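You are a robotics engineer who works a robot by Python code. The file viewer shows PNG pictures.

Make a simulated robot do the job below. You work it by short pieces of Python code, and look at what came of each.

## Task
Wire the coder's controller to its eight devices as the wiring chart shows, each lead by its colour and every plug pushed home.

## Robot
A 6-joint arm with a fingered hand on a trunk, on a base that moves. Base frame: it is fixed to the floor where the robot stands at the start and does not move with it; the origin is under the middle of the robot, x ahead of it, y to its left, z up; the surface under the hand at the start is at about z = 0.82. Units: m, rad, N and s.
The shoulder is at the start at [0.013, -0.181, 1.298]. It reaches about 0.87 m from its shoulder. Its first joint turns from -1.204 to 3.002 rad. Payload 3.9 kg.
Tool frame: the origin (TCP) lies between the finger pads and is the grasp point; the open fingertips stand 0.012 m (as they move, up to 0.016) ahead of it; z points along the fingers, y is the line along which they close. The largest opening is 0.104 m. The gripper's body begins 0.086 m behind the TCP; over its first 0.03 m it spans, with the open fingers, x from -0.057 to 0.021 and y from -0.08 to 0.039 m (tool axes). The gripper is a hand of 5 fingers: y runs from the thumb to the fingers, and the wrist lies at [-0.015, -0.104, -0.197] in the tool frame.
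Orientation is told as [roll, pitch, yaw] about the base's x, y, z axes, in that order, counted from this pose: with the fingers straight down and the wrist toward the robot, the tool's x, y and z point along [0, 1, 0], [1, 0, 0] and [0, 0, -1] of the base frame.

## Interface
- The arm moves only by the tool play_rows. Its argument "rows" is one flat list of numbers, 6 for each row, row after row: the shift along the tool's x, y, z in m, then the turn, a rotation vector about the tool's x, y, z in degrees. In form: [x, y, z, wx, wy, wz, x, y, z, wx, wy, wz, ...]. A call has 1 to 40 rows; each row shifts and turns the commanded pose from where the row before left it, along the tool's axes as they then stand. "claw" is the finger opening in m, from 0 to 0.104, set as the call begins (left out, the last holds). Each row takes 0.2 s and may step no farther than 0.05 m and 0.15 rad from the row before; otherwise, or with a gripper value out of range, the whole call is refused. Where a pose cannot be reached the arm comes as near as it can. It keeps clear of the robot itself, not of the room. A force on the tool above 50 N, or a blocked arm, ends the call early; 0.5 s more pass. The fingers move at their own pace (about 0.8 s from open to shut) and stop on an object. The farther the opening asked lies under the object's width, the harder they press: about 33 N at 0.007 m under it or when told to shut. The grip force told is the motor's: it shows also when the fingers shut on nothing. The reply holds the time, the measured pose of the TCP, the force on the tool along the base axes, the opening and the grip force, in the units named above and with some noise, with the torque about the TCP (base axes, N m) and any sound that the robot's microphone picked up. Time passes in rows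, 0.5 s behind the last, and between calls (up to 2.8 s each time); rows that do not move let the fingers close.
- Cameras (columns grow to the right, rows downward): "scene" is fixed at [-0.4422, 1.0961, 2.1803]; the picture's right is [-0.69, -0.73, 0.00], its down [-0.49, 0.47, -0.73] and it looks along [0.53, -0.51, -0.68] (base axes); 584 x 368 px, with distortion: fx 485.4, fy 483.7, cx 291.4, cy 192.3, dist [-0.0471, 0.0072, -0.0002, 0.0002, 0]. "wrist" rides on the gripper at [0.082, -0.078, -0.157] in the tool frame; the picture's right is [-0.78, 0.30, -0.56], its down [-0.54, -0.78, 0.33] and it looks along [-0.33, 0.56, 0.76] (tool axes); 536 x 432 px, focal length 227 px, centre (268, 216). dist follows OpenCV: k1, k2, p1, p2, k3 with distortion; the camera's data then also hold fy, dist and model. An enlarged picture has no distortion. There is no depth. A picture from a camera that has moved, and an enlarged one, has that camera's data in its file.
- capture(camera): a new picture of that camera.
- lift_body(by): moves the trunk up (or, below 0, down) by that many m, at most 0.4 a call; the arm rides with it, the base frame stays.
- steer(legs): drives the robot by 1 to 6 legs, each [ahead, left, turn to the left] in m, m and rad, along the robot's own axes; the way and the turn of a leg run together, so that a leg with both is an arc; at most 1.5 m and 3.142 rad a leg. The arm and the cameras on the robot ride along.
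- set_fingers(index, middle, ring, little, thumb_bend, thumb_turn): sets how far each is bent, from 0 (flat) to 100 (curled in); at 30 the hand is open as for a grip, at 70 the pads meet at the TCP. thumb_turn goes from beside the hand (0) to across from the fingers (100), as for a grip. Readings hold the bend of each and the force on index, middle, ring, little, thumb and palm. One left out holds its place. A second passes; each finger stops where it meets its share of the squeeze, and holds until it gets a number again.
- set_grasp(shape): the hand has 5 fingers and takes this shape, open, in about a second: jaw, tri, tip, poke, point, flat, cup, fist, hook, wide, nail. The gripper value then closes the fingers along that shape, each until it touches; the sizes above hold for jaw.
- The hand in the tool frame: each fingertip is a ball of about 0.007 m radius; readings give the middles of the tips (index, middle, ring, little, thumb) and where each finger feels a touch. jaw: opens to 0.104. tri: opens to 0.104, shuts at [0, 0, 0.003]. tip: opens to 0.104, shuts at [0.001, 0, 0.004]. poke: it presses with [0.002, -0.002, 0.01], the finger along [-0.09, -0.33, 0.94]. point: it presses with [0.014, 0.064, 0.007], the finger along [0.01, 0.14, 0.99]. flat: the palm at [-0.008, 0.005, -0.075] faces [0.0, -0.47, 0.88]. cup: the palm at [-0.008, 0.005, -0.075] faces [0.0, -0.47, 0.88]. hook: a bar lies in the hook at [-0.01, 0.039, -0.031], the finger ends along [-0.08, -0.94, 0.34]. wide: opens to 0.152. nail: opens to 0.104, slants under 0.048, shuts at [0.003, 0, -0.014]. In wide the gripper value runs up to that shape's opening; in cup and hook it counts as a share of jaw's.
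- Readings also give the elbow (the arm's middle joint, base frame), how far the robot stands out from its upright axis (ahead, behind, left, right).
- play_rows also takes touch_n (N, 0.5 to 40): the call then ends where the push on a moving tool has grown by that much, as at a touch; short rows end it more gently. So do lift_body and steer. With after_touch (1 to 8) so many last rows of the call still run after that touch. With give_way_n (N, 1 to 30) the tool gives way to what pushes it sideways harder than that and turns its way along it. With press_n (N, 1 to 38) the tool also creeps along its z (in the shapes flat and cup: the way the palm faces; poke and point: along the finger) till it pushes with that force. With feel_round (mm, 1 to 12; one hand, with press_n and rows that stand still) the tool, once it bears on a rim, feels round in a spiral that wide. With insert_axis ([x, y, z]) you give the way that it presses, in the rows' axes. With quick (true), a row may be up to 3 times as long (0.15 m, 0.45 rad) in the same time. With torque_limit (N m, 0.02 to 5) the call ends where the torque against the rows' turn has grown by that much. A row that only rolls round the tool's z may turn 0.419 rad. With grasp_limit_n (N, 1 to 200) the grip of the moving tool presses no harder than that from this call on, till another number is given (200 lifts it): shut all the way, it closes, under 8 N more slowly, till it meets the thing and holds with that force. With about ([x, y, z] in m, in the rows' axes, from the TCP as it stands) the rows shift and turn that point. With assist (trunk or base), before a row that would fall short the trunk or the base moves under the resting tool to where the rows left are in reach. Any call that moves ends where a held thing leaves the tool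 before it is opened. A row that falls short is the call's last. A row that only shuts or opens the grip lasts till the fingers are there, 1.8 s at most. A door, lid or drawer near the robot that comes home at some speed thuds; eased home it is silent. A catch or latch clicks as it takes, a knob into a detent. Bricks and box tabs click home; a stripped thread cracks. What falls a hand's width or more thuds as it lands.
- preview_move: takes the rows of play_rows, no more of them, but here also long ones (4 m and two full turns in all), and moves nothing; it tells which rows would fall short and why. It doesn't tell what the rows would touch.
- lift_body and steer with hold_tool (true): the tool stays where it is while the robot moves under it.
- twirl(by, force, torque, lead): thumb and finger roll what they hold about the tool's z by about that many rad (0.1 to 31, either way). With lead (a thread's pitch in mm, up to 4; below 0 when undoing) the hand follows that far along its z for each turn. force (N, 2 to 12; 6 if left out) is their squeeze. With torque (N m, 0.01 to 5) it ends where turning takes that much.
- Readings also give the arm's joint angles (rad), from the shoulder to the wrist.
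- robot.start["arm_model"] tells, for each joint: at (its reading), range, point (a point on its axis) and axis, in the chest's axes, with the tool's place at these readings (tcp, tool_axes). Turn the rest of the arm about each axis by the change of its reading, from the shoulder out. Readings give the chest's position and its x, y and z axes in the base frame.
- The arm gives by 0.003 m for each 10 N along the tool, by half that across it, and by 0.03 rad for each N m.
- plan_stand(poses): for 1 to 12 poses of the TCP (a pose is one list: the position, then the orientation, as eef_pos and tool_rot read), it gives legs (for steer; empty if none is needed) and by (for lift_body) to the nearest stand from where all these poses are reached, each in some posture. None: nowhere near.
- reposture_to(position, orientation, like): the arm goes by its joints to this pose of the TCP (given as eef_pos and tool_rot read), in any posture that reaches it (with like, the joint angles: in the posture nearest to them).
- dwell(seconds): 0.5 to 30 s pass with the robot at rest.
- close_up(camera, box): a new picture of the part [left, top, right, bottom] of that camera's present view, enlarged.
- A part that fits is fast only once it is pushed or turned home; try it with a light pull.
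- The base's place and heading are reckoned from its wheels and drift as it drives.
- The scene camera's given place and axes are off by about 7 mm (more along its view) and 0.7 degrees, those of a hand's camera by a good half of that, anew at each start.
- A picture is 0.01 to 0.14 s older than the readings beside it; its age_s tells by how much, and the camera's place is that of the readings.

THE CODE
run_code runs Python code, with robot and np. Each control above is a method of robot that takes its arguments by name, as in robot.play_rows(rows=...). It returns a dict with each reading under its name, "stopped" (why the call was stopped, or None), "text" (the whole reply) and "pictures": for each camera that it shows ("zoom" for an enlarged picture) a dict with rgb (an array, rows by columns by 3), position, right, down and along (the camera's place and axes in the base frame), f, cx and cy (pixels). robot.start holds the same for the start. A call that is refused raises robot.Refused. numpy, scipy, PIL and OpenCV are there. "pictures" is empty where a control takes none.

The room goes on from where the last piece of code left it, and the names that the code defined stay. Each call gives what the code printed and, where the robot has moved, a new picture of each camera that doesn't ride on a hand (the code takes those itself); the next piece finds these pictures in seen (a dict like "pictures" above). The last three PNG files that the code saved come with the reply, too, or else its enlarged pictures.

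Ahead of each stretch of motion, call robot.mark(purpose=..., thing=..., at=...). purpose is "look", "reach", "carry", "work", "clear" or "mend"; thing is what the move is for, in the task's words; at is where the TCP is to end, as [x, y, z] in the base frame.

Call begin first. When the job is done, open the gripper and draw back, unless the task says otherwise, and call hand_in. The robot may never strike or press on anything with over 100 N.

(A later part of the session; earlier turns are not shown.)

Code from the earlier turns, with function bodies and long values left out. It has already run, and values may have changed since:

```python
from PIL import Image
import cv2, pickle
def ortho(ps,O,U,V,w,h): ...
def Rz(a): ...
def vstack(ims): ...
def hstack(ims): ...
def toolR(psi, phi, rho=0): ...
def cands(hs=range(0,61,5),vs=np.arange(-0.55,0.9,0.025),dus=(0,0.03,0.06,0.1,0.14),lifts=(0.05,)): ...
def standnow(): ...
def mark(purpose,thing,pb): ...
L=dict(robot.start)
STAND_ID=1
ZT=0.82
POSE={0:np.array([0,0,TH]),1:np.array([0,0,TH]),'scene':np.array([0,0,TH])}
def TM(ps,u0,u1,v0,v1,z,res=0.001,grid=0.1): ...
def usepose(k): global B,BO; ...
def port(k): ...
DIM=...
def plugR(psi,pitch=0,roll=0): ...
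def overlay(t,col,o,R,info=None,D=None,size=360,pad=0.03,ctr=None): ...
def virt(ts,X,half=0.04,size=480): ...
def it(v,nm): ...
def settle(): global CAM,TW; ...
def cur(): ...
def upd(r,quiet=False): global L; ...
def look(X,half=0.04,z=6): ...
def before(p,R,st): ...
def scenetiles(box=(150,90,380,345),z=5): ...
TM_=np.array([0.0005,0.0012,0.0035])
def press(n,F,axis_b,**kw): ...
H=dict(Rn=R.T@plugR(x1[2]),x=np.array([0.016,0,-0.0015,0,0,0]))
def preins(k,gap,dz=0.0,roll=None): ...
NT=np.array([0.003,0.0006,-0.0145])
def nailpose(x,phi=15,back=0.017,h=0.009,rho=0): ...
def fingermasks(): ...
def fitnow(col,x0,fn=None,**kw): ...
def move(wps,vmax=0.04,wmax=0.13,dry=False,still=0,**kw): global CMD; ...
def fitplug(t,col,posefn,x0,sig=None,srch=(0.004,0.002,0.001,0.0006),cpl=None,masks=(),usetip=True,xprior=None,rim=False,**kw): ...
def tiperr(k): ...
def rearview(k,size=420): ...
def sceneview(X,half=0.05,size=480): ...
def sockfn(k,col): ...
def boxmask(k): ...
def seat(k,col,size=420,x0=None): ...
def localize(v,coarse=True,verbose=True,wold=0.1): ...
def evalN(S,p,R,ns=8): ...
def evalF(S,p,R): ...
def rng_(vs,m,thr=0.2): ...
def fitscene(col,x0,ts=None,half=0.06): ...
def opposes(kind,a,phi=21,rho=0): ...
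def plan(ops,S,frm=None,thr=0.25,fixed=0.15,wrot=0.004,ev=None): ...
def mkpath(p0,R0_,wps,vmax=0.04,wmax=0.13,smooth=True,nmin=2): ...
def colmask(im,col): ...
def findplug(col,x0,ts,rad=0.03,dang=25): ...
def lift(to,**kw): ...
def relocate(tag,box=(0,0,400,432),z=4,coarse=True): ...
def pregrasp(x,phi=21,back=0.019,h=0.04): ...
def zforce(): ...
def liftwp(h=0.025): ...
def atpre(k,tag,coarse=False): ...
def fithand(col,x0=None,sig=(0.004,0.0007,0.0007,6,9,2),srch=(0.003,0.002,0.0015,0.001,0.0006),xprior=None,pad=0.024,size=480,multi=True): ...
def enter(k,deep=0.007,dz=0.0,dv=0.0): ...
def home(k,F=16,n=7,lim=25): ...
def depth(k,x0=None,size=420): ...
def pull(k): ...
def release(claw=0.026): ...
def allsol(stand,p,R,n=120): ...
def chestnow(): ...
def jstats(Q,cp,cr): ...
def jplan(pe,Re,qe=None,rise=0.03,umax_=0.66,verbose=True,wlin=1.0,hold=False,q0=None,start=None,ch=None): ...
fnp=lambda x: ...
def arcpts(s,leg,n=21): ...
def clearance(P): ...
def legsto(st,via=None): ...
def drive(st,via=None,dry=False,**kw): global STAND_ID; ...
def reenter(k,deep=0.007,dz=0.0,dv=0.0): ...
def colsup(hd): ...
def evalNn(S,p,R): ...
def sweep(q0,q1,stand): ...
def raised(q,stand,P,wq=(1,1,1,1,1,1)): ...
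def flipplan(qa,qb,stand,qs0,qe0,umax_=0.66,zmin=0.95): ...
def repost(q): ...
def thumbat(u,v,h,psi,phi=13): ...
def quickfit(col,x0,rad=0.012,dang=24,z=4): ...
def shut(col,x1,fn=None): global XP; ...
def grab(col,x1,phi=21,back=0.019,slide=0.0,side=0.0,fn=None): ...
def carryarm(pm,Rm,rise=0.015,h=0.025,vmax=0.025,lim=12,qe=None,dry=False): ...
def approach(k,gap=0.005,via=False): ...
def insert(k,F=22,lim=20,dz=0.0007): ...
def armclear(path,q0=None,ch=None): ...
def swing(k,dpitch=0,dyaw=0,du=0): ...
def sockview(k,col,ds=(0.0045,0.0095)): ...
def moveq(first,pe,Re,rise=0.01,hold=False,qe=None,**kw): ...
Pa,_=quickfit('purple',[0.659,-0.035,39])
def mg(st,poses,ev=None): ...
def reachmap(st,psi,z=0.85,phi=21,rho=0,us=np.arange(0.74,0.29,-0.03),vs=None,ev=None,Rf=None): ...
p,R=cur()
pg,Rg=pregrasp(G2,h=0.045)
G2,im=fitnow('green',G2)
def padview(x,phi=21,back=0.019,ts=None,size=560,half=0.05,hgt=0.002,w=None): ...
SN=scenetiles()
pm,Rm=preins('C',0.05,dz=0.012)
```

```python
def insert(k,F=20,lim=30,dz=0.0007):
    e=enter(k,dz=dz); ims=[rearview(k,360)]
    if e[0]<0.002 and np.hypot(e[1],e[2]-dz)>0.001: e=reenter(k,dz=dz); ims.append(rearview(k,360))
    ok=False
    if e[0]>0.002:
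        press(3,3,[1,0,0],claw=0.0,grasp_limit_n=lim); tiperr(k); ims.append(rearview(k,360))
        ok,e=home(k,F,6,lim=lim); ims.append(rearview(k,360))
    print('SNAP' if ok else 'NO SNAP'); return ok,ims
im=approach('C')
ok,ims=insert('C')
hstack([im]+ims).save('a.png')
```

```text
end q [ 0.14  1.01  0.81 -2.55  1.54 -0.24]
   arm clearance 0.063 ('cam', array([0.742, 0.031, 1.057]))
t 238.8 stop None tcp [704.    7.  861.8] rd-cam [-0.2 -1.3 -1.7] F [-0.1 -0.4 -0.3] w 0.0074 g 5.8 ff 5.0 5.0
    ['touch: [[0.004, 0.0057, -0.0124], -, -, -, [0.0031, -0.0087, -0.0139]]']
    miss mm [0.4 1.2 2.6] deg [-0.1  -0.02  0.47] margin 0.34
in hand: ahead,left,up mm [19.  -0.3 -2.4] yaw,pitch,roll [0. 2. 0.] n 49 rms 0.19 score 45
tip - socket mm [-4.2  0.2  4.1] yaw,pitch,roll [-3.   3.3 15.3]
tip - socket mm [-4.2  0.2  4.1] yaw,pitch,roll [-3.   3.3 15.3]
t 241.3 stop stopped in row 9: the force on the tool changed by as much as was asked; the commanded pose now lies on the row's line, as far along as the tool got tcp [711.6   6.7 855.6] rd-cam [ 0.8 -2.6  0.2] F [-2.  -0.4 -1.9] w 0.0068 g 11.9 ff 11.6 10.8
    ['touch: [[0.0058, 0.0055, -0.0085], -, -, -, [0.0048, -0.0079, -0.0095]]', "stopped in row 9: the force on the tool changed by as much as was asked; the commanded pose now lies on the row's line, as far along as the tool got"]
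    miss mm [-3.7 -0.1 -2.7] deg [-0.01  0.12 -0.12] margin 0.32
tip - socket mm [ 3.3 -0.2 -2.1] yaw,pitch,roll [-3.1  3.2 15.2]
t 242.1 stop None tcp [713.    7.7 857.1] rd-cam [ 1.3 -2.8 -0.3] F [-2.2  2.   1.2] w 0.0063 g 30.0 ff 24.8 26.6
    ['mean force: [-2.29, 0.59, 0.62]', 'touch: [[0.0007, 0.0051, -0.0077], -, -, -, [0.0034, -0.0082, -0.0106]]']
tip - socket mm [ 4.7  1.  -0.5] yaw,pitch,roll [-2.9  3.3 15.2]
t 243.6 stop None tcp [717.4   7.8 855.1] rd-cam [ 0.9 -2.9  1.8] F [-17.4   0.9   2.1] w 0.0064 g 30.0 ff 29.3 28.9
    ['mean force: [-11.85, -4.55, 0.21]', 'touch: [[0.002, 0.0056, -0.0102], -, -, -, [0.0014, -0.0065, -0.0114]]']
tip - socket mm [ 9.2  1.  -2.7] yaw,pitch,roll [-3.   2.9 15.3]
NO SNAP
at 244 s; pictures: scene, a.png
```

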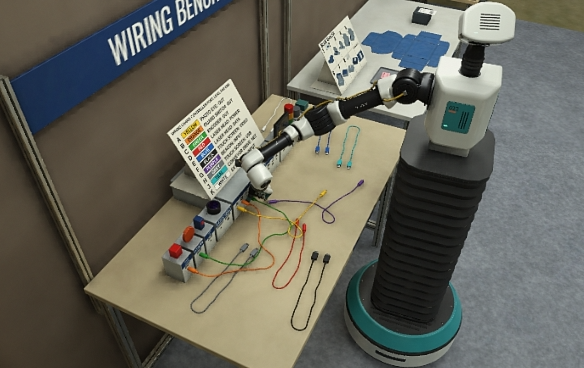

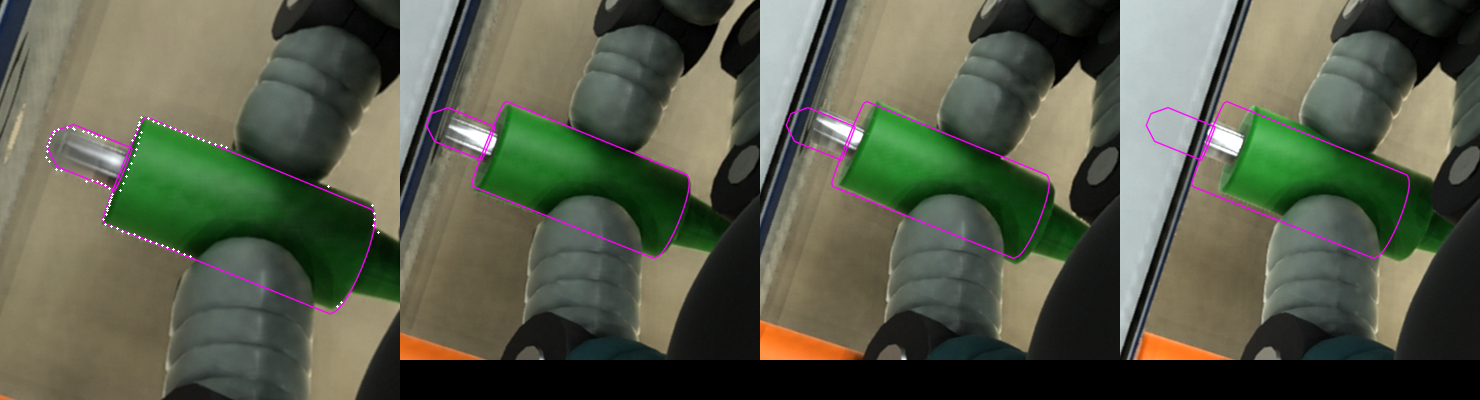

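```python
im=depth('C',x0=[0.004,0,8],size=600)
p,R=cur(); o=p+R@H['o']
t=virt([look(o-[0.012,0,0],z=6)],o-[0.012,0,0],0.028,700)
hstack([im,Image.fromarray(t['rgb'])]).save('a.png')
print([(p+R@np.array(f)).round(4) for f in L['fingertips']],port('C'))
```

```text
depth mm, yaw, pitch [ 4.  -4.7 16.9] 30 0.22
[array([ 0.715, -0.005,  0.865]), array([ 0.688, -0.002,  0.906]), array([0.67 , 0.001, 0.906]), array([0.657, 0.003, 0.906]), array([0.714, 0.016, 0.873])] [0.735 0.003 0.871]
at 244 s; pictures: a.png
```

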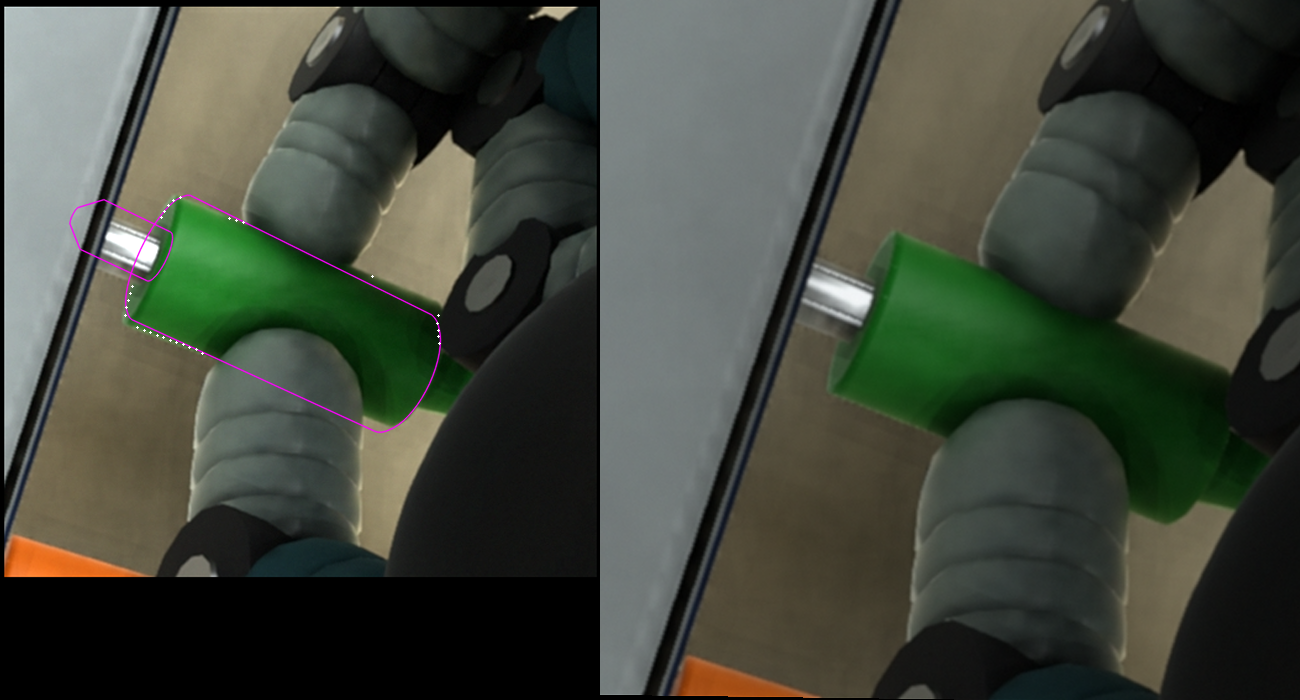

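```python
def depth2(k,x0s=((0.003,0,0),(0.003,0,8),(0.003,-3,15),(0.009,0,0)),size=420):
    col=H['col']; fn=sockfn(k,col); c=port(k)-[0.018,0,0]; t=virt([look(c)],c,0.03,480); mk=fingermasks()+[boxmask(k)]; out=[]
    for x0 in x0s:
        x,info=fitplug(t,col,fn,np.array(x0,float),sig=(0.01,8,12),masks=mk,usetip=False,rim=True,srch=(0.003,0.002,0.0015,0.001,0.0006)); print('depth mm, yaw, pitch',(x*[1000,1,1]).round(1),info['n'],round(info['rms'],2)); out.append((x,info))
    x,info=max(out,key=lambda a:a[1]['n']*(1-a[1]['rms']))
    if t['rgb'].mean()<110: t['rgb']=np.clip(t['rgb']*1.4,0,255).astype(np.uint8)
    return x,overlay(t,col,*fn(x),info,size=size,ctr=c)
x,im=depth2('C',size=600)
Hs=dict(H); im2=fithand('green',x0=H['x']+[-0.004,0,-0.002,0,8,0],sig=(0.005,0.001,0.002,6,12,2),size=600); tiperr('C')
hstack([im,im2]).save('a.png')
```

```text
depth mm, yaw, pitch [-4.1  2.2 36.1] 20 0.29
depth mm, yaw, pitch [ 4.7 -4.5  8. ] 37 0.31
depth mm, yaw, pitch [ 4.7 -4.6  8.1] 35 0.31
depth mm, yaw, pitch [10.2 -3.7 10.9] 14 0.07
in hand: ahead,left,up mm [14.  -1.8 -3.8] yaw,pitch,roll [ 2.5  7.5 -0.8] n 51 rms 0.13 score 57
tip - socket mm [ 4.5  0.4 -2.2] yaw,pitch,roll [-2.1  8.8 14.6]
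at 244 s; pictures: a.png
```

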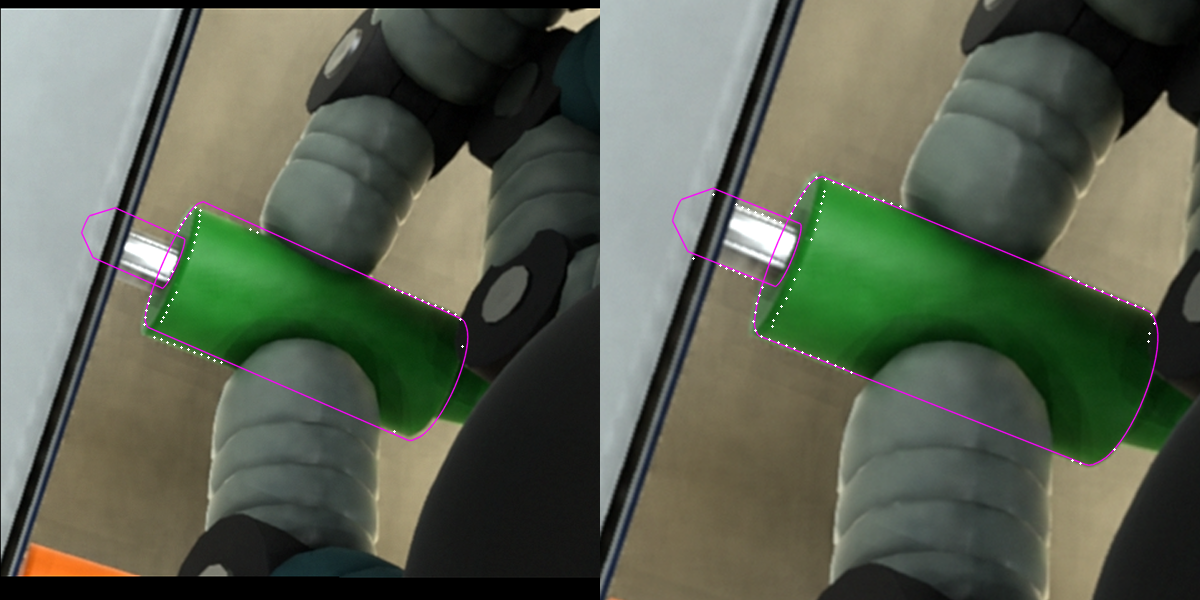

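```python
swing('C',-9,2.5,-0.002)
x,im=depth2('C',x0s=((0.004,0,0),(0.004,0,5)),size=500)
im2=fithand('green',sig=(0.005,0.001,0.002,6,12,2),size=500); tiperr('C')
hstack([im,im2]).save('a.png')
```

```text
t 245.4 stop None tcp [718.7   6.4 859.2] rd-cam [ 2.2 -1.5  1.7] F [-3.5  0.7 -0.4] w 0.006 g 29.9 ff 28.9 28.6
    ['mean force: [-4.86, -1.39, 0.47]', 'touch: [[0.0023, 0.0061, -0.0098], -, -, -, [0.0026, -0.0063, -0.0112]]', 'heard: snap']
    miss mm [ 5.7 -0.4  0.9] deg [-0.05 -0.57 -0.34] margin 0.31
depth mm, yaw, pitch [ 4.  -0.1  0. ] 13 0.04
depth mm, yaw, pitch [ 9.2 -0.9 -4.3] 17 0.09
in hand: ahead,left,up mm [15.1 -1.8 -3.8] yaw,pitch,roll [ 0.5  1.5 -0.8] n 17 rms 0.06 score 16
tip - socket mm [ 8.2 -0.2 -4.2] yaw,pitch,roll [-0.3 -5.8 14. ]
at 245 s; pictures: scene, a.png
```

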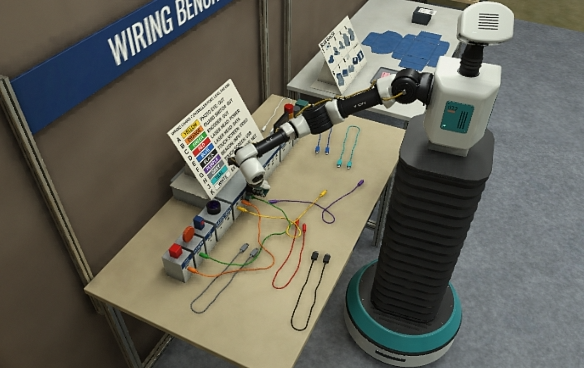

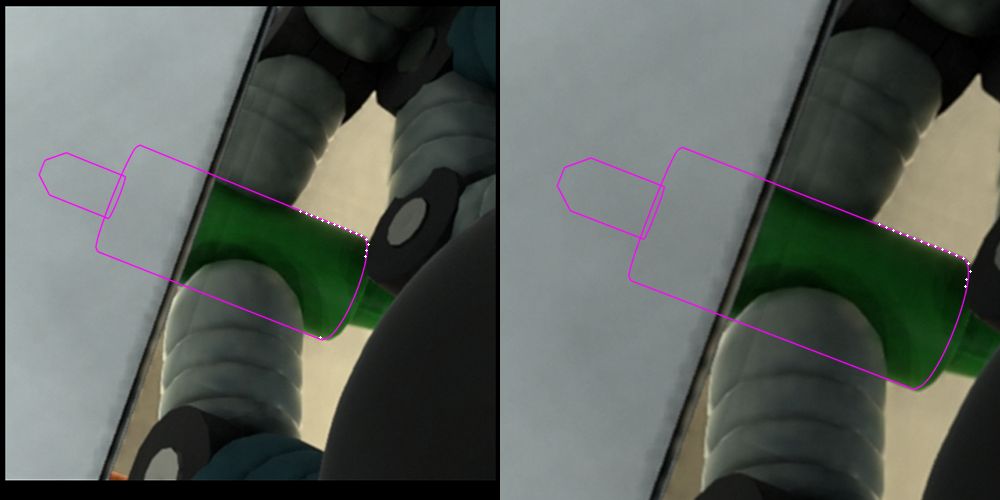

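```python
mark('work','green lead plug in socket C (light pull)',cur()[0]-[0.002,0,0])
print(pull('C'))
s0=standnow()
for ph in (21,): print('Pa',[round(mg(s0,[pp]),2) for pp in opposes('pick',Pa)],'G',[round(mg(s0,[pp]),2) for pp in opposes('ins','G',21,0)],[round(mg(s0,[pp]),2) for pp in opposes('ins','G',21,-15)],[round(mg(s0,[pp]),2) for pp in opposes('ins','G',21,-8)])
SN=scenetiles(); TM(SN,0.25,0.78,-0.5,0.45,0.825,res=0.0008).save('a.png')
```

```text
t 246.5 stop None tcp [718.    6.3 860.1] rd-cam [ 1.4 -1.9  0.9] F [ 2.7  1.  -1.9] w 0.0055 g 29.7 ff 28.0 29.6
    ['mean force: [0.34, 1.72, 0.13]', 'touch: [[0.0026, 0.0061, -0.0098], -, -, -, [0.0034, -0.0071, -0.0105]]']
tip - socket mm [ 7.5 -0.3 -3.3] yaw,pitch,roll [-0.  -5.8 13.9]
(np.float64(2.72475945580637), array([ 0.007, -0.   , -0.003]))
Pa [0.1, 0.25] G [0.35, 0.23] [0.21, 0.06] [0.31, 0.23]
at 247 s; pictures: scene, a.png
```

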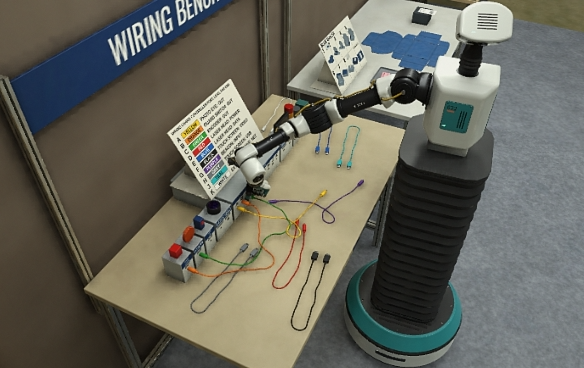

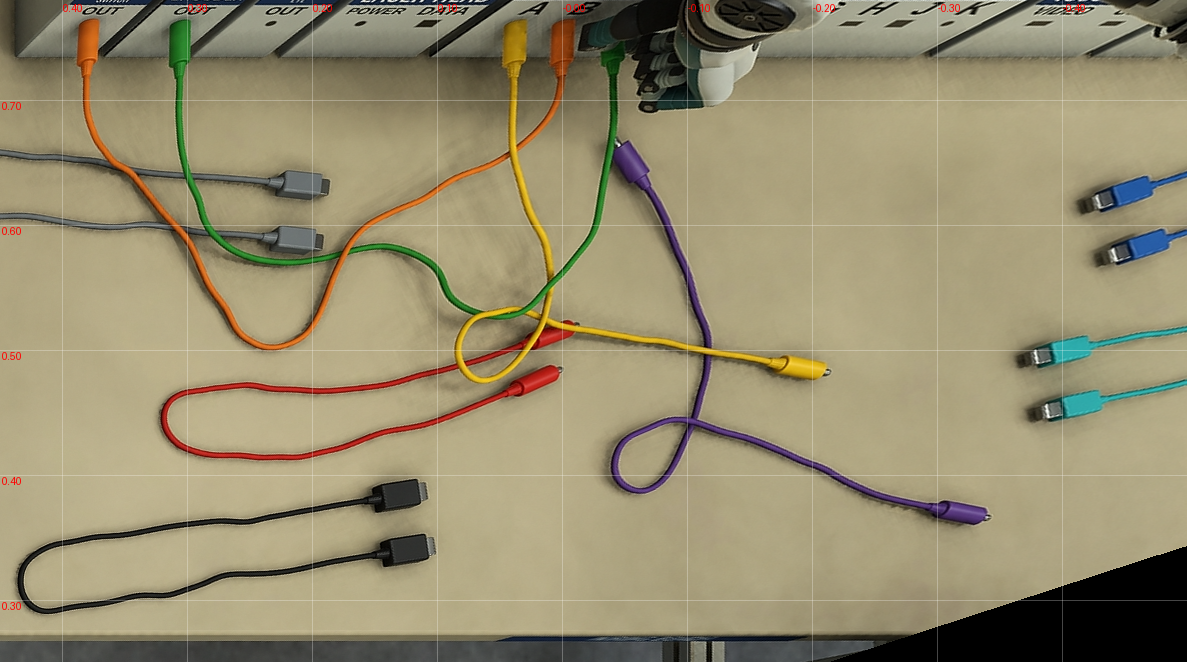

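```python
Pa=findplug('purple',np.array([0.659,-0.04,38]),SN); Pa,_=fitscene('purple',Pa)
print([round(mg(s0,[pp]),2) for pp in opposes('pick',Pa)])
mark('clear','green lead plug in socket C',cur()[0]+[-0.01,0,0.03])
release(0.024)
p,R=cur(); pg,Rg=pregrasp(Pa,h=0.055)
mark('reach','purple lead plug',nailpose(Pa,21,0.019,0.0075)[0])
moveq([(p+[-0.008,0,0.028],R,0.015)],pg,Rg,rise=0.015)
settle(); v=relocate('pa',box=(0,0,400,432),z=4,coarse=False)
im0=seat('C','green',size=400)
Pa,ts=quickfit('purple',Pa); Pa,im=fitnow('purple',Pa)
hstack([im0,im,padview(Pa,size=420)]).save('a.png')
```

```text
coarse purple score 0.74 [663. -44.  34.]
purple [662.2 -42.3] 33.9 86 0.19
[0.13, 0.28]
t 247.8 stop None tcp [717.2   6.9 859.7] rd-cam [-0.1 -3.2  0.3] F [ 0.6  0.3 -0.4] w 0.0249 g 0.1 ff 0.0 0.1
    ['mean force: [0.77, 0.8, -0.03]']
jplan qe [-0.43  1.16  1.55 -2.56  1.6  -0.27] min sv 0.058 flips 0 elbow 1.20 col 0.32 max tilt 21
[[0.709, 0.007, 0.888], [0.697, -0.004, 0.892], [0.686, -0.015, 0.893], [0.674, -0.025, 0.891], [0.662, -0.036, 0.886], [0.65, -0.047, 0.877], [0.638, -0.058, 0.864]]
t 250.3 stop None tcp [638.  -61.1 864.3] rd-cam [ 1.3 -2.3  0.2] F [ 0.9 -0.6  0.3] w 0.0245 g 0.0 ff 0.1 0.0
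    miss mm [-0.1 -3.3 -0.1] deg [0.4  0.68 0.24] margin 0.31
located; shift mm [-0.6 -1.1] yaw -0.01 stand [ 0.064 -0.297 95.466  0.05 ] resid dv,dz {'D': (0.2, 0.0), 'E': (0.1, 0.1), 'F': (0.0, 0.0), 'G': (-0.1, -0.0), 'H': (-0.1, 0.0), 'J': (-0.1, 0.1), 'K': (-0.0, 0.1), 'video': (0.1, 0.1), 'usb': (0.2, 0.1)}
C depth mm, yaw, pitch [ 9.3 -1.1  1.6] 98 0.18
coarse purple score 0.95 [661.7 -41.3  33.9]
fit [661.4 -41.9] [34.] n 92 rms 0.15
at 250 s; pictures: scene, a.png
```

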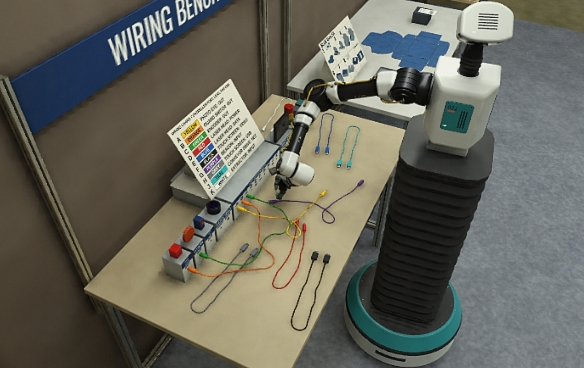

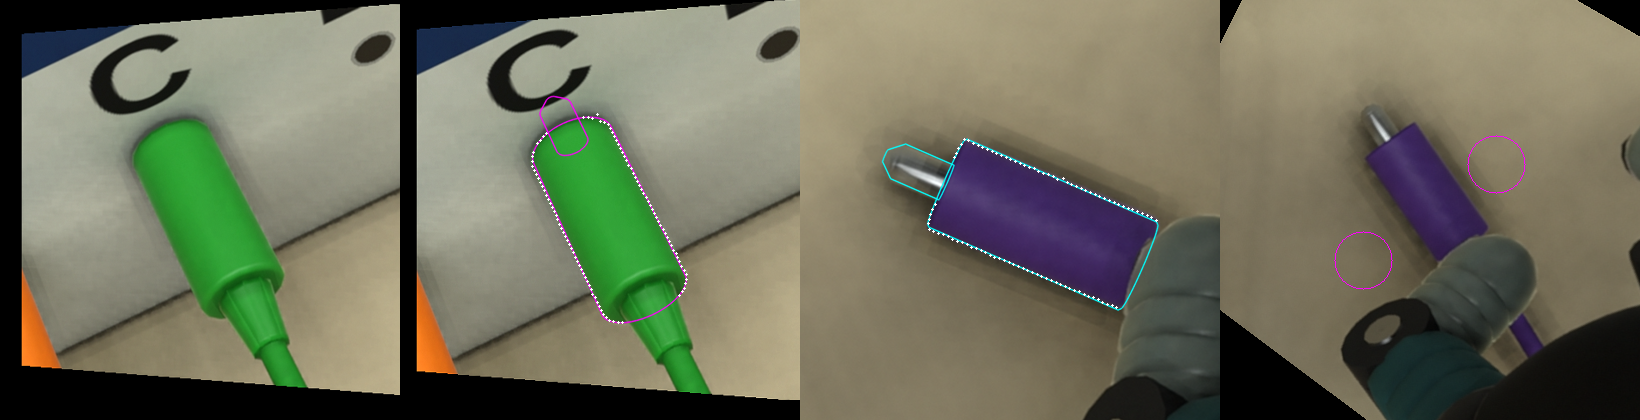

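```python
grab('purple',Pa)
im0=Image.open('a.png').copy()
H['roll']=0
pm,Rm=preins('G',0.045,dz=0.010)
print(pm,mg(standnow(),[(pm,Rm)]),mg(standnow(),[preins('G',-0.018)]))
mark('carry','purple lead plug to controller socket G',preins('G',0.005)[0])
carryarm(pm,Rm,rise=0.005)
settle()
vstack([im0,atpre('G','preG')]).save('a.png')
```

```text
t 252.2 stop None tcp [646.9 -52.  814.5] rd-cam [ 1.3 -1.2 -1.1] F [-0.5 -0.1  0. ] w 0.0245 g 0.1 ff 0.1 0.0
    miss mm [-0.4 -1.3  1.6] deg [-0.11  0.09  0.08] margin 0.10
t 253.0 stop None tcp [647.1 -52.5 813.1] rd-cam [1.6 0.  0.5] F [0.1 1.  4.5] w 0.0246 g 0.1 ff 1.2 2.5
    ['mean force: [-0.14, 0.21, 2.2]', 'touch: [[-0.0015, 0.0158, -0.007], -, -, -, [-0.0018, -0.0225, -0.0072]]']
   tips z [0.827 0.828] [1.2, 0.1, 0.0, 0.0, 2.5, 0.1]
fit [661.2 -43.7] [34.6] n 92 rms 0.05
t 254.7 stop None tcp [646.6 -49.6 812.4] rd-cam [ 1.9 -2.7  0.8] F [-0.5  0.2  3.2] w 0.0098 g 4.8 ff 6.2 6.8
    ['mean force: [-0.18, -0.13, 3.02]', 'touch: [[0.0033, 0.0069, -0.0129], -, -, -, [0.0027, -0.0092, -0.0141]]']
start [17.  -2.9 -1.1]
in hand: ahead,left,up mm [18.2  0.4 -1.9] yaw,pitch,roll [ 2.7  1.7 -0.1] n 56 rms 0.21 score 49
[ 0.664 -0.146  0.867] 0.32822749075984453 0.3805403793883404
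jplan qe [-0.53  1.24  1.27 -2.1   1.6   0.04] min sv 0.050 flips 0 elbow 1.18 col 0.30 max tilt 21
[[0.647, -0.05, 0.837], [0.649, -0.066, 0.845], [0.652, -0.082, 0.851], [0.655, -0.098, 0.857], [0.658, -0.113, 0.861], [0.661, -0.13, 0.864], [0.664, -0.146, 0.867]]
t 257.2 stop None tcp [ 664.  -146.9  866.1] rd-cam [ 0.6 -1.2  0.8] F [-0.3 -0.6 -0.5] w 0.0085 g 5.5 ff 5.0 4.9
    ['touch: [[0.0036, 0.0061, -0.0131], -, -, -, [0.0035, -0.0083, -0.014]]']
    miss mm [ 0.5 -1.4 -0.4] deg [-0.2  -0.3  -0.22] margin 0.10
in hand: ahead,left,up mm [18.6  0.3 -2.6] yaw,pitch,roll [ 0.1 -0.2  0.1] n 57 rms 0.16 score 48
located; shift mm [ 0.8 -0.6] yaw 0.00 stand [ 0.065 -0.298 95.466  0.05 ] resid dv,dz {'E': (0.1, -1.7), 'G': (-0.2, -0.8), 'H': (0.1, -0.2)}
tip - socket mm [-43.5  -3.4   8. ] yaw,pitch,roll [-2.9 -1.6 -0.1]
at 258 s; pictures: scene, a.png
```

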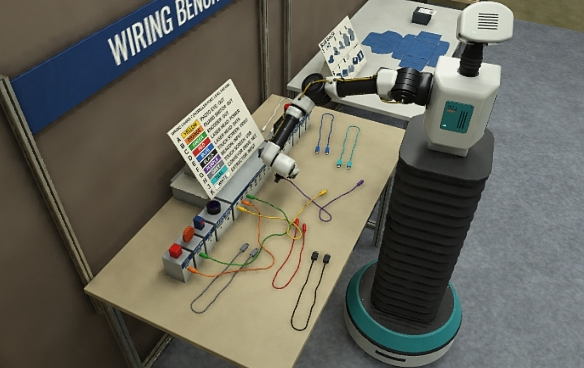

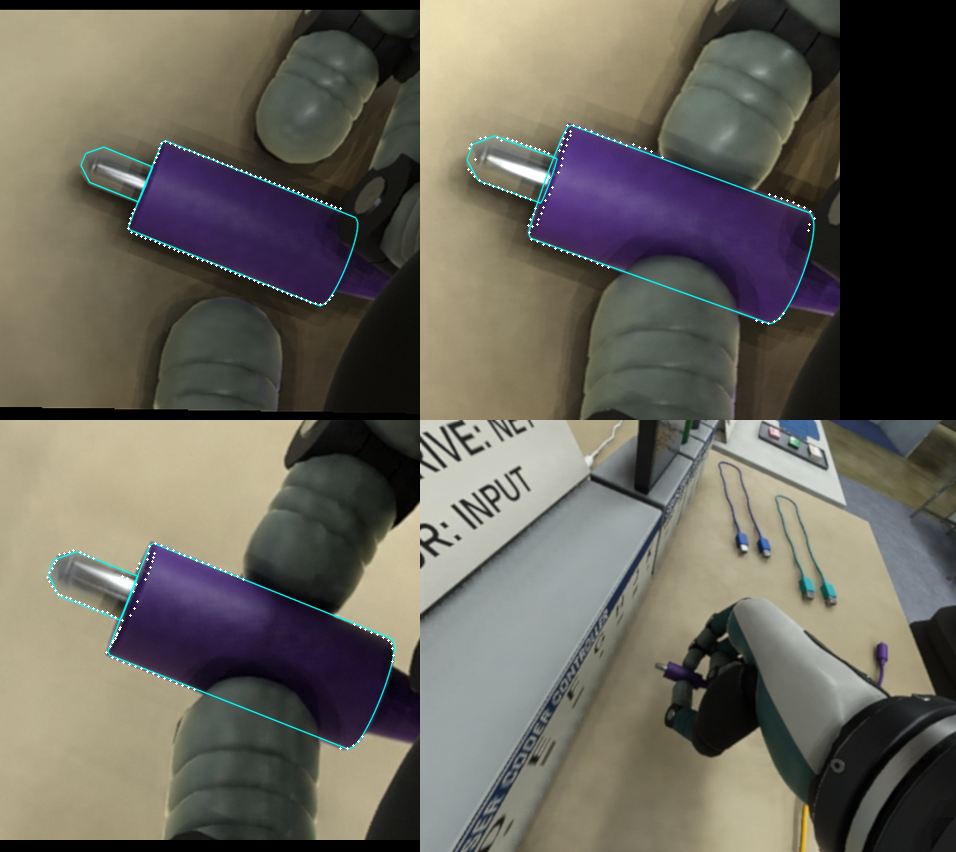

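```python
def gperr(k):
    p,R=cur(); g=p+R@(H['o']-H['x'][0]*H['R'][:,0]); return g-port(k)
def level(k,lim=30,du=0.0005,dz=0.0008,still=1):
    p,R=cur(); g=gperr(k); print('   grip point off axis mm',(g[1:]*1000).round(1))
    d=np.array([du,-g[1],dz-g[2]])
    if np.hypot(d[1],d[2])<0.0009: d[1:]=0
    move([(p+d,R)],vmax=0.0015,still=still,claw=0.0,grasp_limit_n=lim); g=gperr(k); print('   now',(g[1:]*1000).round(1)); return 'snap' in L['text'] or 'click' in L['text']
def insert(k,F=20,lim=30,dz=0.0005):
    e=enter(k,dz=dz); ims=[rearview(k,360)]
    if e[0]<0.002 and np.hypot(e[1],e[2]-dz)>0.001: e=reenter(k,dz=dz); ims.append(rearview(k,360))
    ok=False
    if e[0]>0.002:
        ok=level(k,lim); tiperr(k); ims.append(rearview(k,360))
        if not ok: ok,e=home(k,F,6,lim=lim); ims.append(rearview(k,360))
    print('SNAP' if ok else 'NO SNAP'); return ok,ims
im=approach('G')
ok,ims=insert('G')
hstack([im]+ims).save('a.png')
```

```text
end q [-0.4   1.19  1.06 -2.25  1.55 -0.17]
   arm clearance 0.061 ('cam', array([ 0.744, -0.067,  1.041]))
t 259.2 stop None tcp [ 704.  -144.6  858.4] rd-cam [ 1.6 -2.7 -1.7] F [ 0.4 -0.4 -0.9] w 0.0085 g 5.4 ff 5.0 4.8
    ['touch: [[0.0021, 0.0058, -0.0131], -, -, -, [0.0018, -0.0082, -0.014]]']
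    miss mm [0.4 0.9 1.1] deg [ 0.29  0.12 -0.25] margin 0.40
in hand: ahead,left,up mm [18.3  0.5 -2.9] yaw,pitch,roll [ 1.7  4.  -0.3] n 58 rms 0.11 score 61
tip - socket mm [-4.8  1.6  2.8] yaw,pitch,roll [ 1.3  4.1 -0.1]
tip - socket mm [-4.8  1.6  2.8] yaw,pitch,roll [ 1.3  4.1 -0.1]
t 261.8 stop stopped in row 9: the force on the tool changed by as much as was asked; the commanded pose now lies on the row's line, as far along as the tool got tcp [ 712.8 -146.2  854.7] rd-cam [ 0.2 -2.4  0.7] F [-2.9 -1.2 -0.9] w 0.0072 g 11.8 ff 9.6 8.4
    ['touch: [[0.004, 0.0066, -0.0127], -, -, -, [0.0024, -0.0086, -0.0144]]', "stopped in row 9: the force on the tool changed by as much as was asked; the commanded pose now lies on the row's line, as far along as the tool got"]
    miss mm [-3.  -0.1 -1.4] deg [ 0.06 -0.21  0.04] margin 0.44
tip - socket mm [ 4.  -0.1 -0.8] yaw,pitch,roll [ 1.4  4.3 -0. ]
   grip point off axis mm [-0.7 -2.9]
t 263.1 stop None tcp [ 710.2 -145.5  857.7] rd-cam [ 2.1 -2.9  1.5] F [-2.7 -1.2 -3.3] w 0.0053 g 29.9 ff 28.0 25.0
    ['touch: [[0.0037, 0.0061, -0.0107], -, -, -, [0.0049, -0.0073, -0.0131]]']
    miss mm [-3.1  0.  -0.7] deg [ 0.02  0.18 -0.12] margin 0.45
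   now [0.  0.1]
tip - socket mm [1.4 0.6 2.1] yaw,pitch,roll [1.2 4.1 0. ]
t 264.5 stop None tcp [ 720.  -147.1  858.9] rd-cam [ 0.9 -1.5 -0.4] F [-14.8  -1.9  -3.3] w 0.0053 g 30.3 ff 29.4 24.8
    ['mean force: [-8.06, -5.77, -2.74]', 'touch: [[0.0037, 0.0066, -0.0109], -, -, -, [0.0025, -0.0076, -0.0119]]', 'heard: snap']
tip - socket mm [11.2 -1.1  3.2] yaw,pitch,roll [ 1.1  4.  -0. ]
SNAP
at 265 s; pictures: scene, a.png
```

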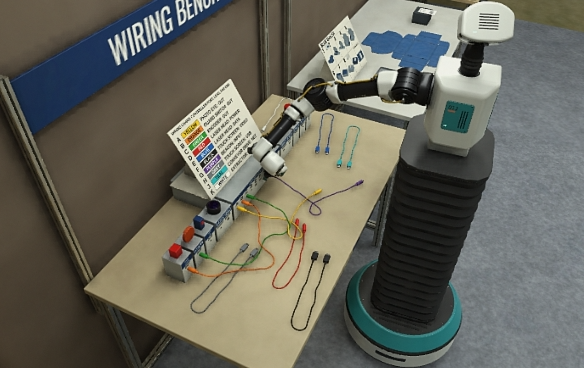

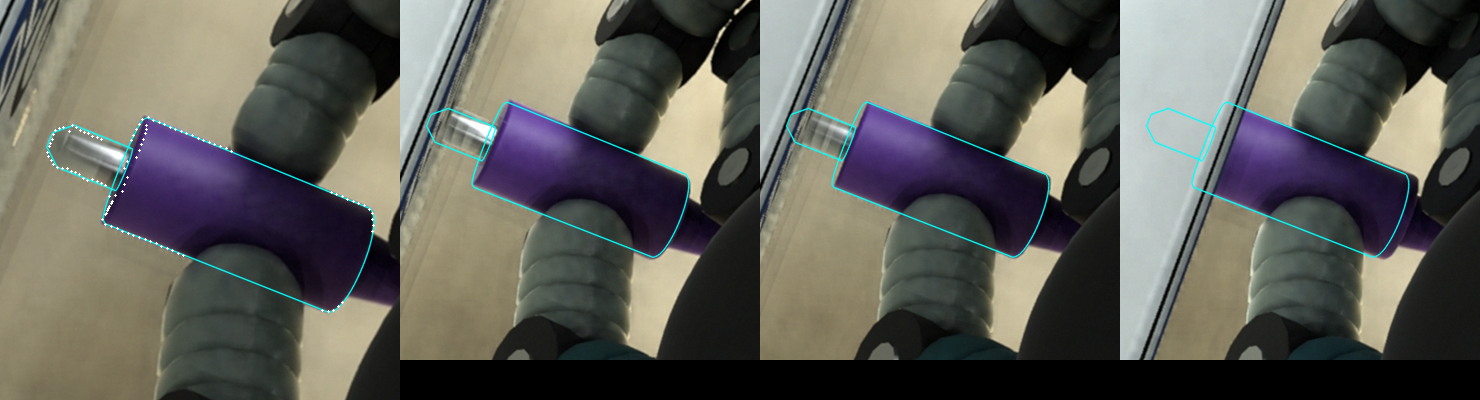

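```python
mark('work','purple lead plug in socket G (light pull)',cur()[0]-[0.002,0,0])
print(pull('G'))
SN=scenetiles(); TM(SN,0.25,0.78,-0.5,0.45,0.825,res=0.0008).save('a.png')
Y1=findplug('yellow',np.array([0.485,-0.2,-95]),SN); Y1,_=fitscene('yellow',Y1)
s0=standnow(); print([round(mg(s0,[pp]),2) for pp in opposes('pick',Y1)])
```

```text
t 265.7 stop None tcp [ 717.5 -144.9  857.1] rd-cam [ 1.9 -2.6  0.9] F [ 4.2 -1.4 -3.3] w 0.005 g 30.5 ff 27.0 25.5
    ['mean force: [0.07, -1.79, -2.42]', 'touch: [[0.0032, 0.006, -0.01], -, -, -, [0.0031, -0.0086, -0.0126]]']
tip - socket mm [8.7 1.2 1.5] yaw,pitch,roll [ 1.4  4.1 -0. ]
(np.float64(4.192272475446682), array([0.009, 0.001, 0.001]))
coarse yellow score 0.71 [ 502.5 -203.  -114. ]
yellow [ 503.1 -199.7] -114.0 98 0.2
[0.35, -1.0]
at 266 s; pictures: scene, a.png
```

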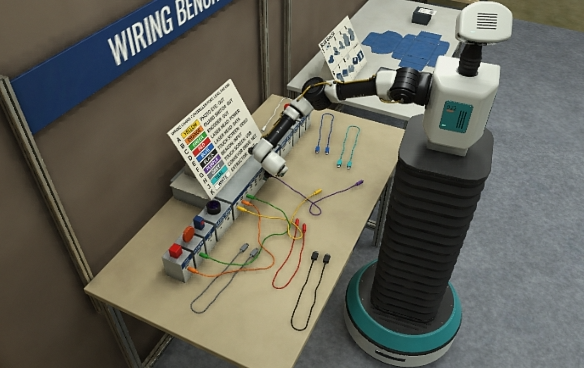

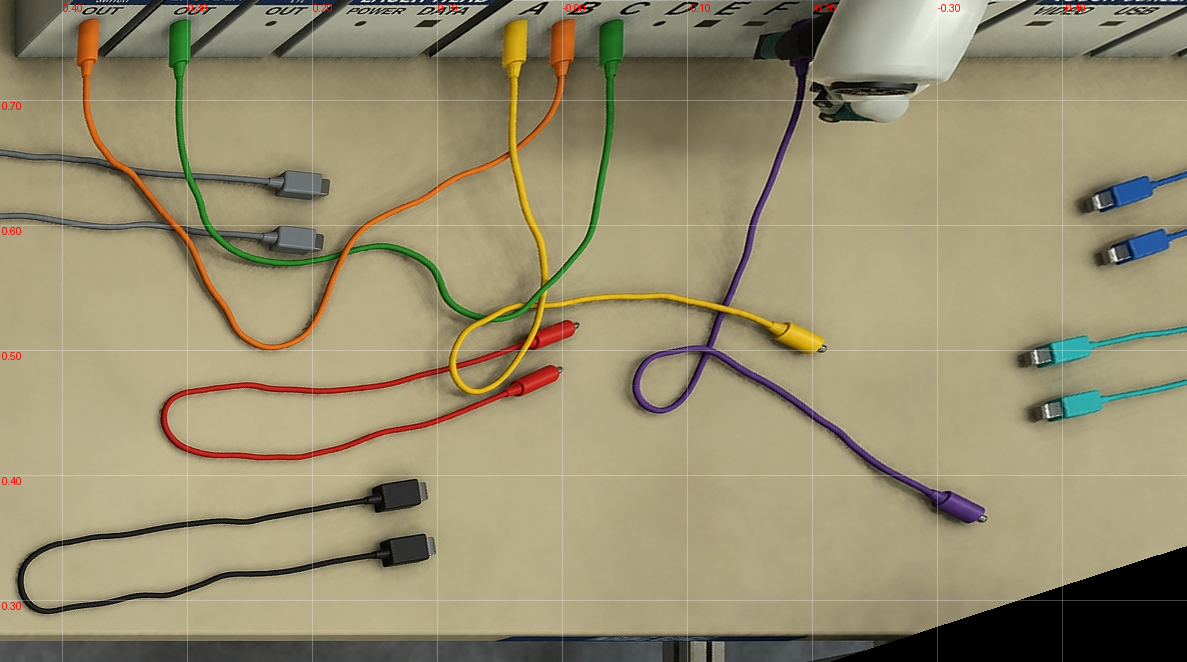

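```python
print(DIM['grey'],DIM['black'],DIM['blue'],DIM['teal'],TM_,NT)
def tippose(x,phi=21,back=0.018,h=0.0072):
    R=toolR(x[2],phi); a=plugR(x[2])[:,0]; return np.array([x[0],x[1],ZT+h])-back*a-R@TM_,R
def tipins(k,gap=0,phi=21,dz=0):
    R=toolR(0,phi); return port(k)+[-gap-0.018,0,dz+0.0005]-R@TM_,R
def opt(kind,a,phi=21):
    if kind=='pick': p,R=tippose(a,phi); return [(p,R),(p+[0,0,0.04],R)]
    return [tipins(a,-0.006,phi-3),tipins(a,0.06,phi-3,0.01)]
Gn=findplug('grey',np.array([0.589,0.201,-94]),SN,rad=0.01); Gn,i1=fitscene('grey',Gn); Gf=findplug('grey',np.array([0.632,0.197,-95]),SN,rad=0.01); Gf,i2=fitscene('grey',Gf)
S=cands(hs=range(65,106,5),vs=np.arange(-0.66,0.4,0.02),dus=(0,0.03,0.06))
sts=plan([opt('pick',Gn),opt('ins','H'),opt('pick',Gf+[0,0,30]),opt('ins','usb',25),opposes('pick',Y1),opposes('ins','photo')],S,ev=evalF)
hstack([TM(SN,0.45,0.78,0.0,0.6,0.825,res=0.0006),vstack([i1,i2])]).save('a.png')
```

```text
{'kind': 'box', 'w': 0.016, 'h': 0.0139, 'Lb': 0.03, 'tw': 0.0112, 'th': 0.0036, 'Lt': 0.009} {'kind': 'box', 'w': 0.019, 'h': 0.0139, 'Lb': 0.03, 'tw': 0.0132, 'th': 0.0036, 'Lt': 0.008} {'kind': 'box', 'w': 0.016, 'h': 0.0139, 'Lb': 0.03, 'tw': 0.0112, 'th': 0.0072, 'Lt': 0.011} {'kind': 'box', 'w': 0.016, 'h': 0.0139, 'Lb': 0.03, 'tw': 0.0112, 'th': 0.0072, 'Lt': 0.011} [0.001 0.001 0.004] [ 0.003  0.001 -0.015]
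coarse grey score 0.79 [587.  199.5 -95. ]
grey [585.9 202.7] -95.0 88 0.27
coarse grey score 0.74 [631.5 194.5 -93. ]
grey [630.4 197.8] -93.0 87 0.41
  stand [ 0.069  0.06  95.     0.05 ] margin 0.27
  stand [ 0.02 -0.06 65.    0.05] margin 0.25
  stand [  0.058   0.06  100.      0.05 ] margin 0.25
  stand [ 0.02 -0.26 65.    0.05] margin 0.26
  stand [ 0.03 -0.22 75.    0.05] margin 0.40
  stand [  0.058   0.02  100.      0.05 ] margin 0.28
at 266 s; pictures: a.png
```

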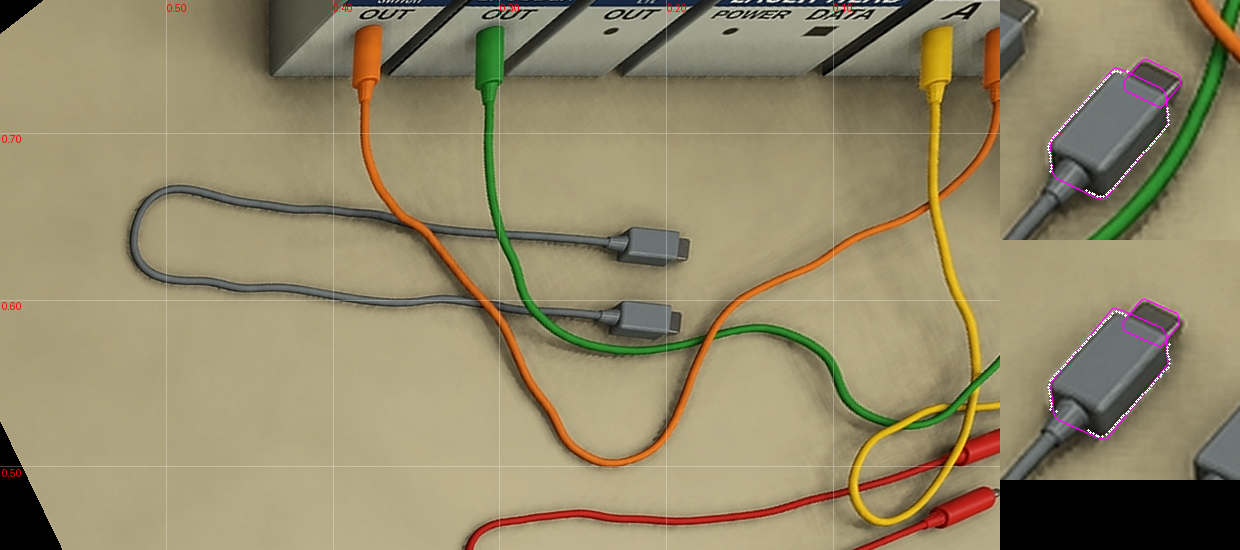

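```python
stG=sts[0]
pgr,Rgr=tippose(Gn); pg=pgr-0.012*plugR(Gn[2])[:,0]+[0,0,0.06]
pe,Re=before(pg,Rgr,stG); print(pe,mg(standnow(),[(pe,Re)]),mg(stG,[(pgr,Rgr)]))
p,R=cur()
moveq([(p+[-0.008,0,0.028],R,0.015)],pe,Re,rise=0.01,dry=True)
```

```text
[ 0.585 -0.119  0.891] 0.23944756558201663 0.27944716313045437
jplan qe [-0.42  1.17  0.89 -1.24  1.64  1.02] min sv 0.038 flips 0 elbow 1.21 col 0.33 max tilt 21
[[0.71, -0.145, 0.885], [0.689, -0.141, 0.893], [0.668, -0.137, 0.898], [0.647, -0.133, 0.898], [0.626, -0.128, 0.898], [0.606, -0.123, 0.896], [0.585, -0.119, 0.891]]
path n 17 margin 0.19 err 0.0000 elbow z 1.213 maxdq 0.10 qend [-0.42  1.17  0.89 -1.24  1.64  1.02]
every row is in reach
at 266 s; pictures: scene
```

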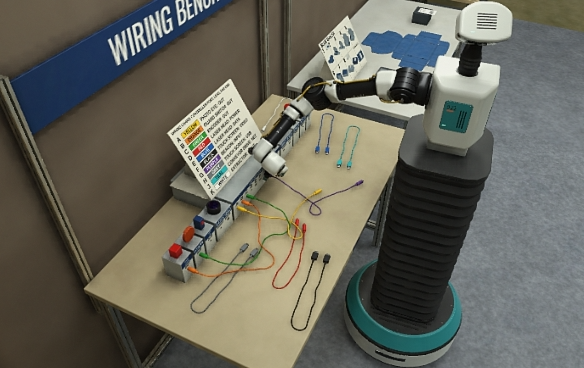

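```python
mark('clear','purple lead plug in socket G',p+[-0.01,0,0.03])
release(0.024)
p,R=cur()
mark('reach','grey lead plug',pgr)
moveq([(p+[-0.008,0,0.028],R,0.015)],pe,Re,rise=0.01)
upd(robot.set_grasp(shape='tip'))
drive(stG)
settle(); v=relocate('gn',box=(0,0,536,432),z=3,coarse=True)
Gn2,ts=quickfit('grey',Gn); Gn2,im=fitnow('grey',Gn2)
print(L['fingertips'])
hstack([im,Image.fromarray(v['base']['rgb'])]).save('a.png')
```

```text
t 267.4 stop None tcp [ 716.3 -146.5  857.8] rd-cam [ 1.5 -0.9  1.6] F [-0.5  0.8 -0.2] w 0.0254 g 0.1 ff 0.0 0.0
    ['mean force: [0.82, 0.0, -0.59]']
jplan qe [-0.43  1.17  0.89 -1.24  1.64  1.02] min sv 0.036 flips 0 elbow 1.21 col 0.33 max tilt 21
[[0.708, -0.146, 0.886], [0.688, -0.142, 0.894], [0.667, -0.138, 0.898], [0.647, -0.133, 0.898], [0.626, -0.129, 0.898], [0.606, -0.124, 0.896], [0.585, -0.119, 0.891]]
t 271.2 stop None tcp [ 588.  -116.1  891.7] rd-cam [-1.  -5.3  1.1] F [-0.5  0.4  1.1] w 0.0247 g 0.0 ff 0.0 0.0
    miss mm [2.6 3.  0.8] deg [-0.38 -0.43  0.13] margin 0.20
t 272.1 stop None tcp [ 588.  -116.   891.8] rd-cam [-1.  -5.3  1. ] F [-0.2  0.4 -0.6] w 0.0945 g 0.1 ff 0.0 0.0
   drive clearance 0.025 tcp u 0.588..0.593 end [0.593 0.237 0.892]
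t 275.3 stop None tcp [591.6 221.9 892. ] rd-cam [-0.1 -3.3  0.6] F [-0.4 -0.5 -0.6] w 0.098 g 0.1 ff 0.0 0.1
   stand [ 0.068  0.046 94.951  0.05 ]
no localisation ValueError('matmul: Input operand 1 has a mismatch in its core dimension 0, with gufunc signature (n?,k),(k,m?)->(n?,m?) (size 3 is different from 0)')
coarse grey score 0.89 [582.9 195.7 -95. ]
fit [584.4 195.5] [-95.] n 81 rms 0.18
[[0.0012, 0.0584, 0.0022], [-0.0089, -0.003, -0.0477], [-0.0257, -0.0066, -0.0548], [-0.036, -0.0091, -0.0618], [-0.0005, -0.0593, 0.0018]]
at 275 s; pictures: scene, a.png
```

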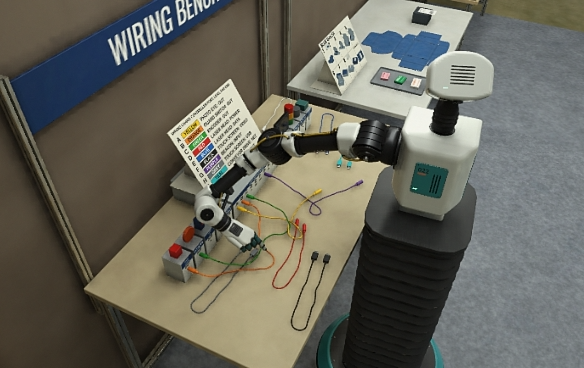

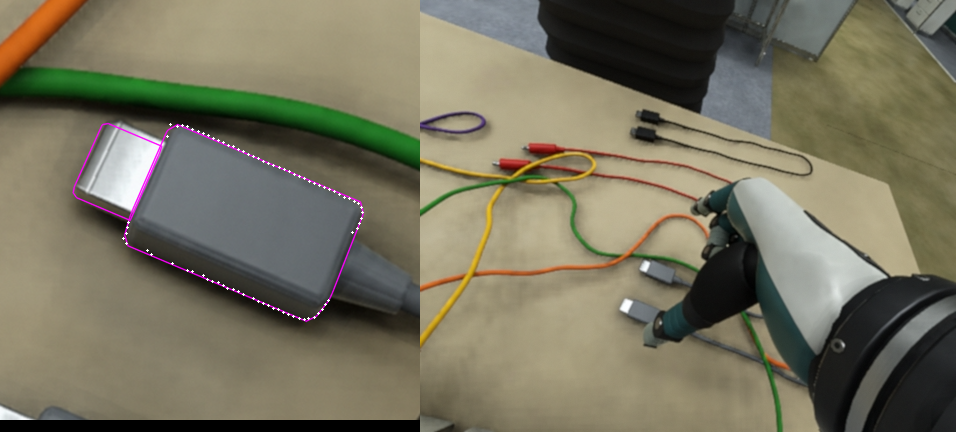

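```python
def shiftpose(du,dv):
    th=POSE[STAND_ID][2]; POSE[STAND_ID][:2]-=(Rz(th)@np.array([du,dv,0]))[:2]; usepose(STAND_ID)
shiftpose(*(Gn[:2]-Gn2[:2])); Gn,im=fitnow('grey',Gn)
def padview(x,back=0.019,ts=None,size=560,half=0.04,hgt=0.002,offs=(0.019,-0.019),col=None):
    A=plugR(x[2]); X=np.r_[x[:2],ZT]-back*A[:,0]
    ts=[look(X,half*1.3,z=4)] if ts is None else ts; res=2*half/size
    im=ortho(ts,[X[0]+half,X[1]+half,ZT+hgt],[0,-res,0],[-res,0,0],size,size); im=np.ascontiguousarray(im).astype(np.uint8)
    px=lambda f:(int((X[1]+half-f[1])/res),int((X[0]+half-f[0])/res))
    for o in offs: cv2.circle(im,px(X+o*A[:,1]),int(0.007/res),(255,0,255),1)
    w=0.007 if col is None else DIM[col]['w']/2
    cv2.polylines(im,[np.int32([px(np.r_[x[:2],0]+a*A[:,0]+b*A[:,1]) for a,b in ((0,w),(0,-w),(-0.03,-w),(-0.03,w))])],True,(0,255,255),1)
    return Image.fromarray(im)
padview(Gn,0.018,offs=(0.021,-0.016),col='grey',size=700).save('a.png')
```

```text
fit [585.9 202.7] [-95.] n 78 rms 0.18
at 275 s; pictures: a.png
```

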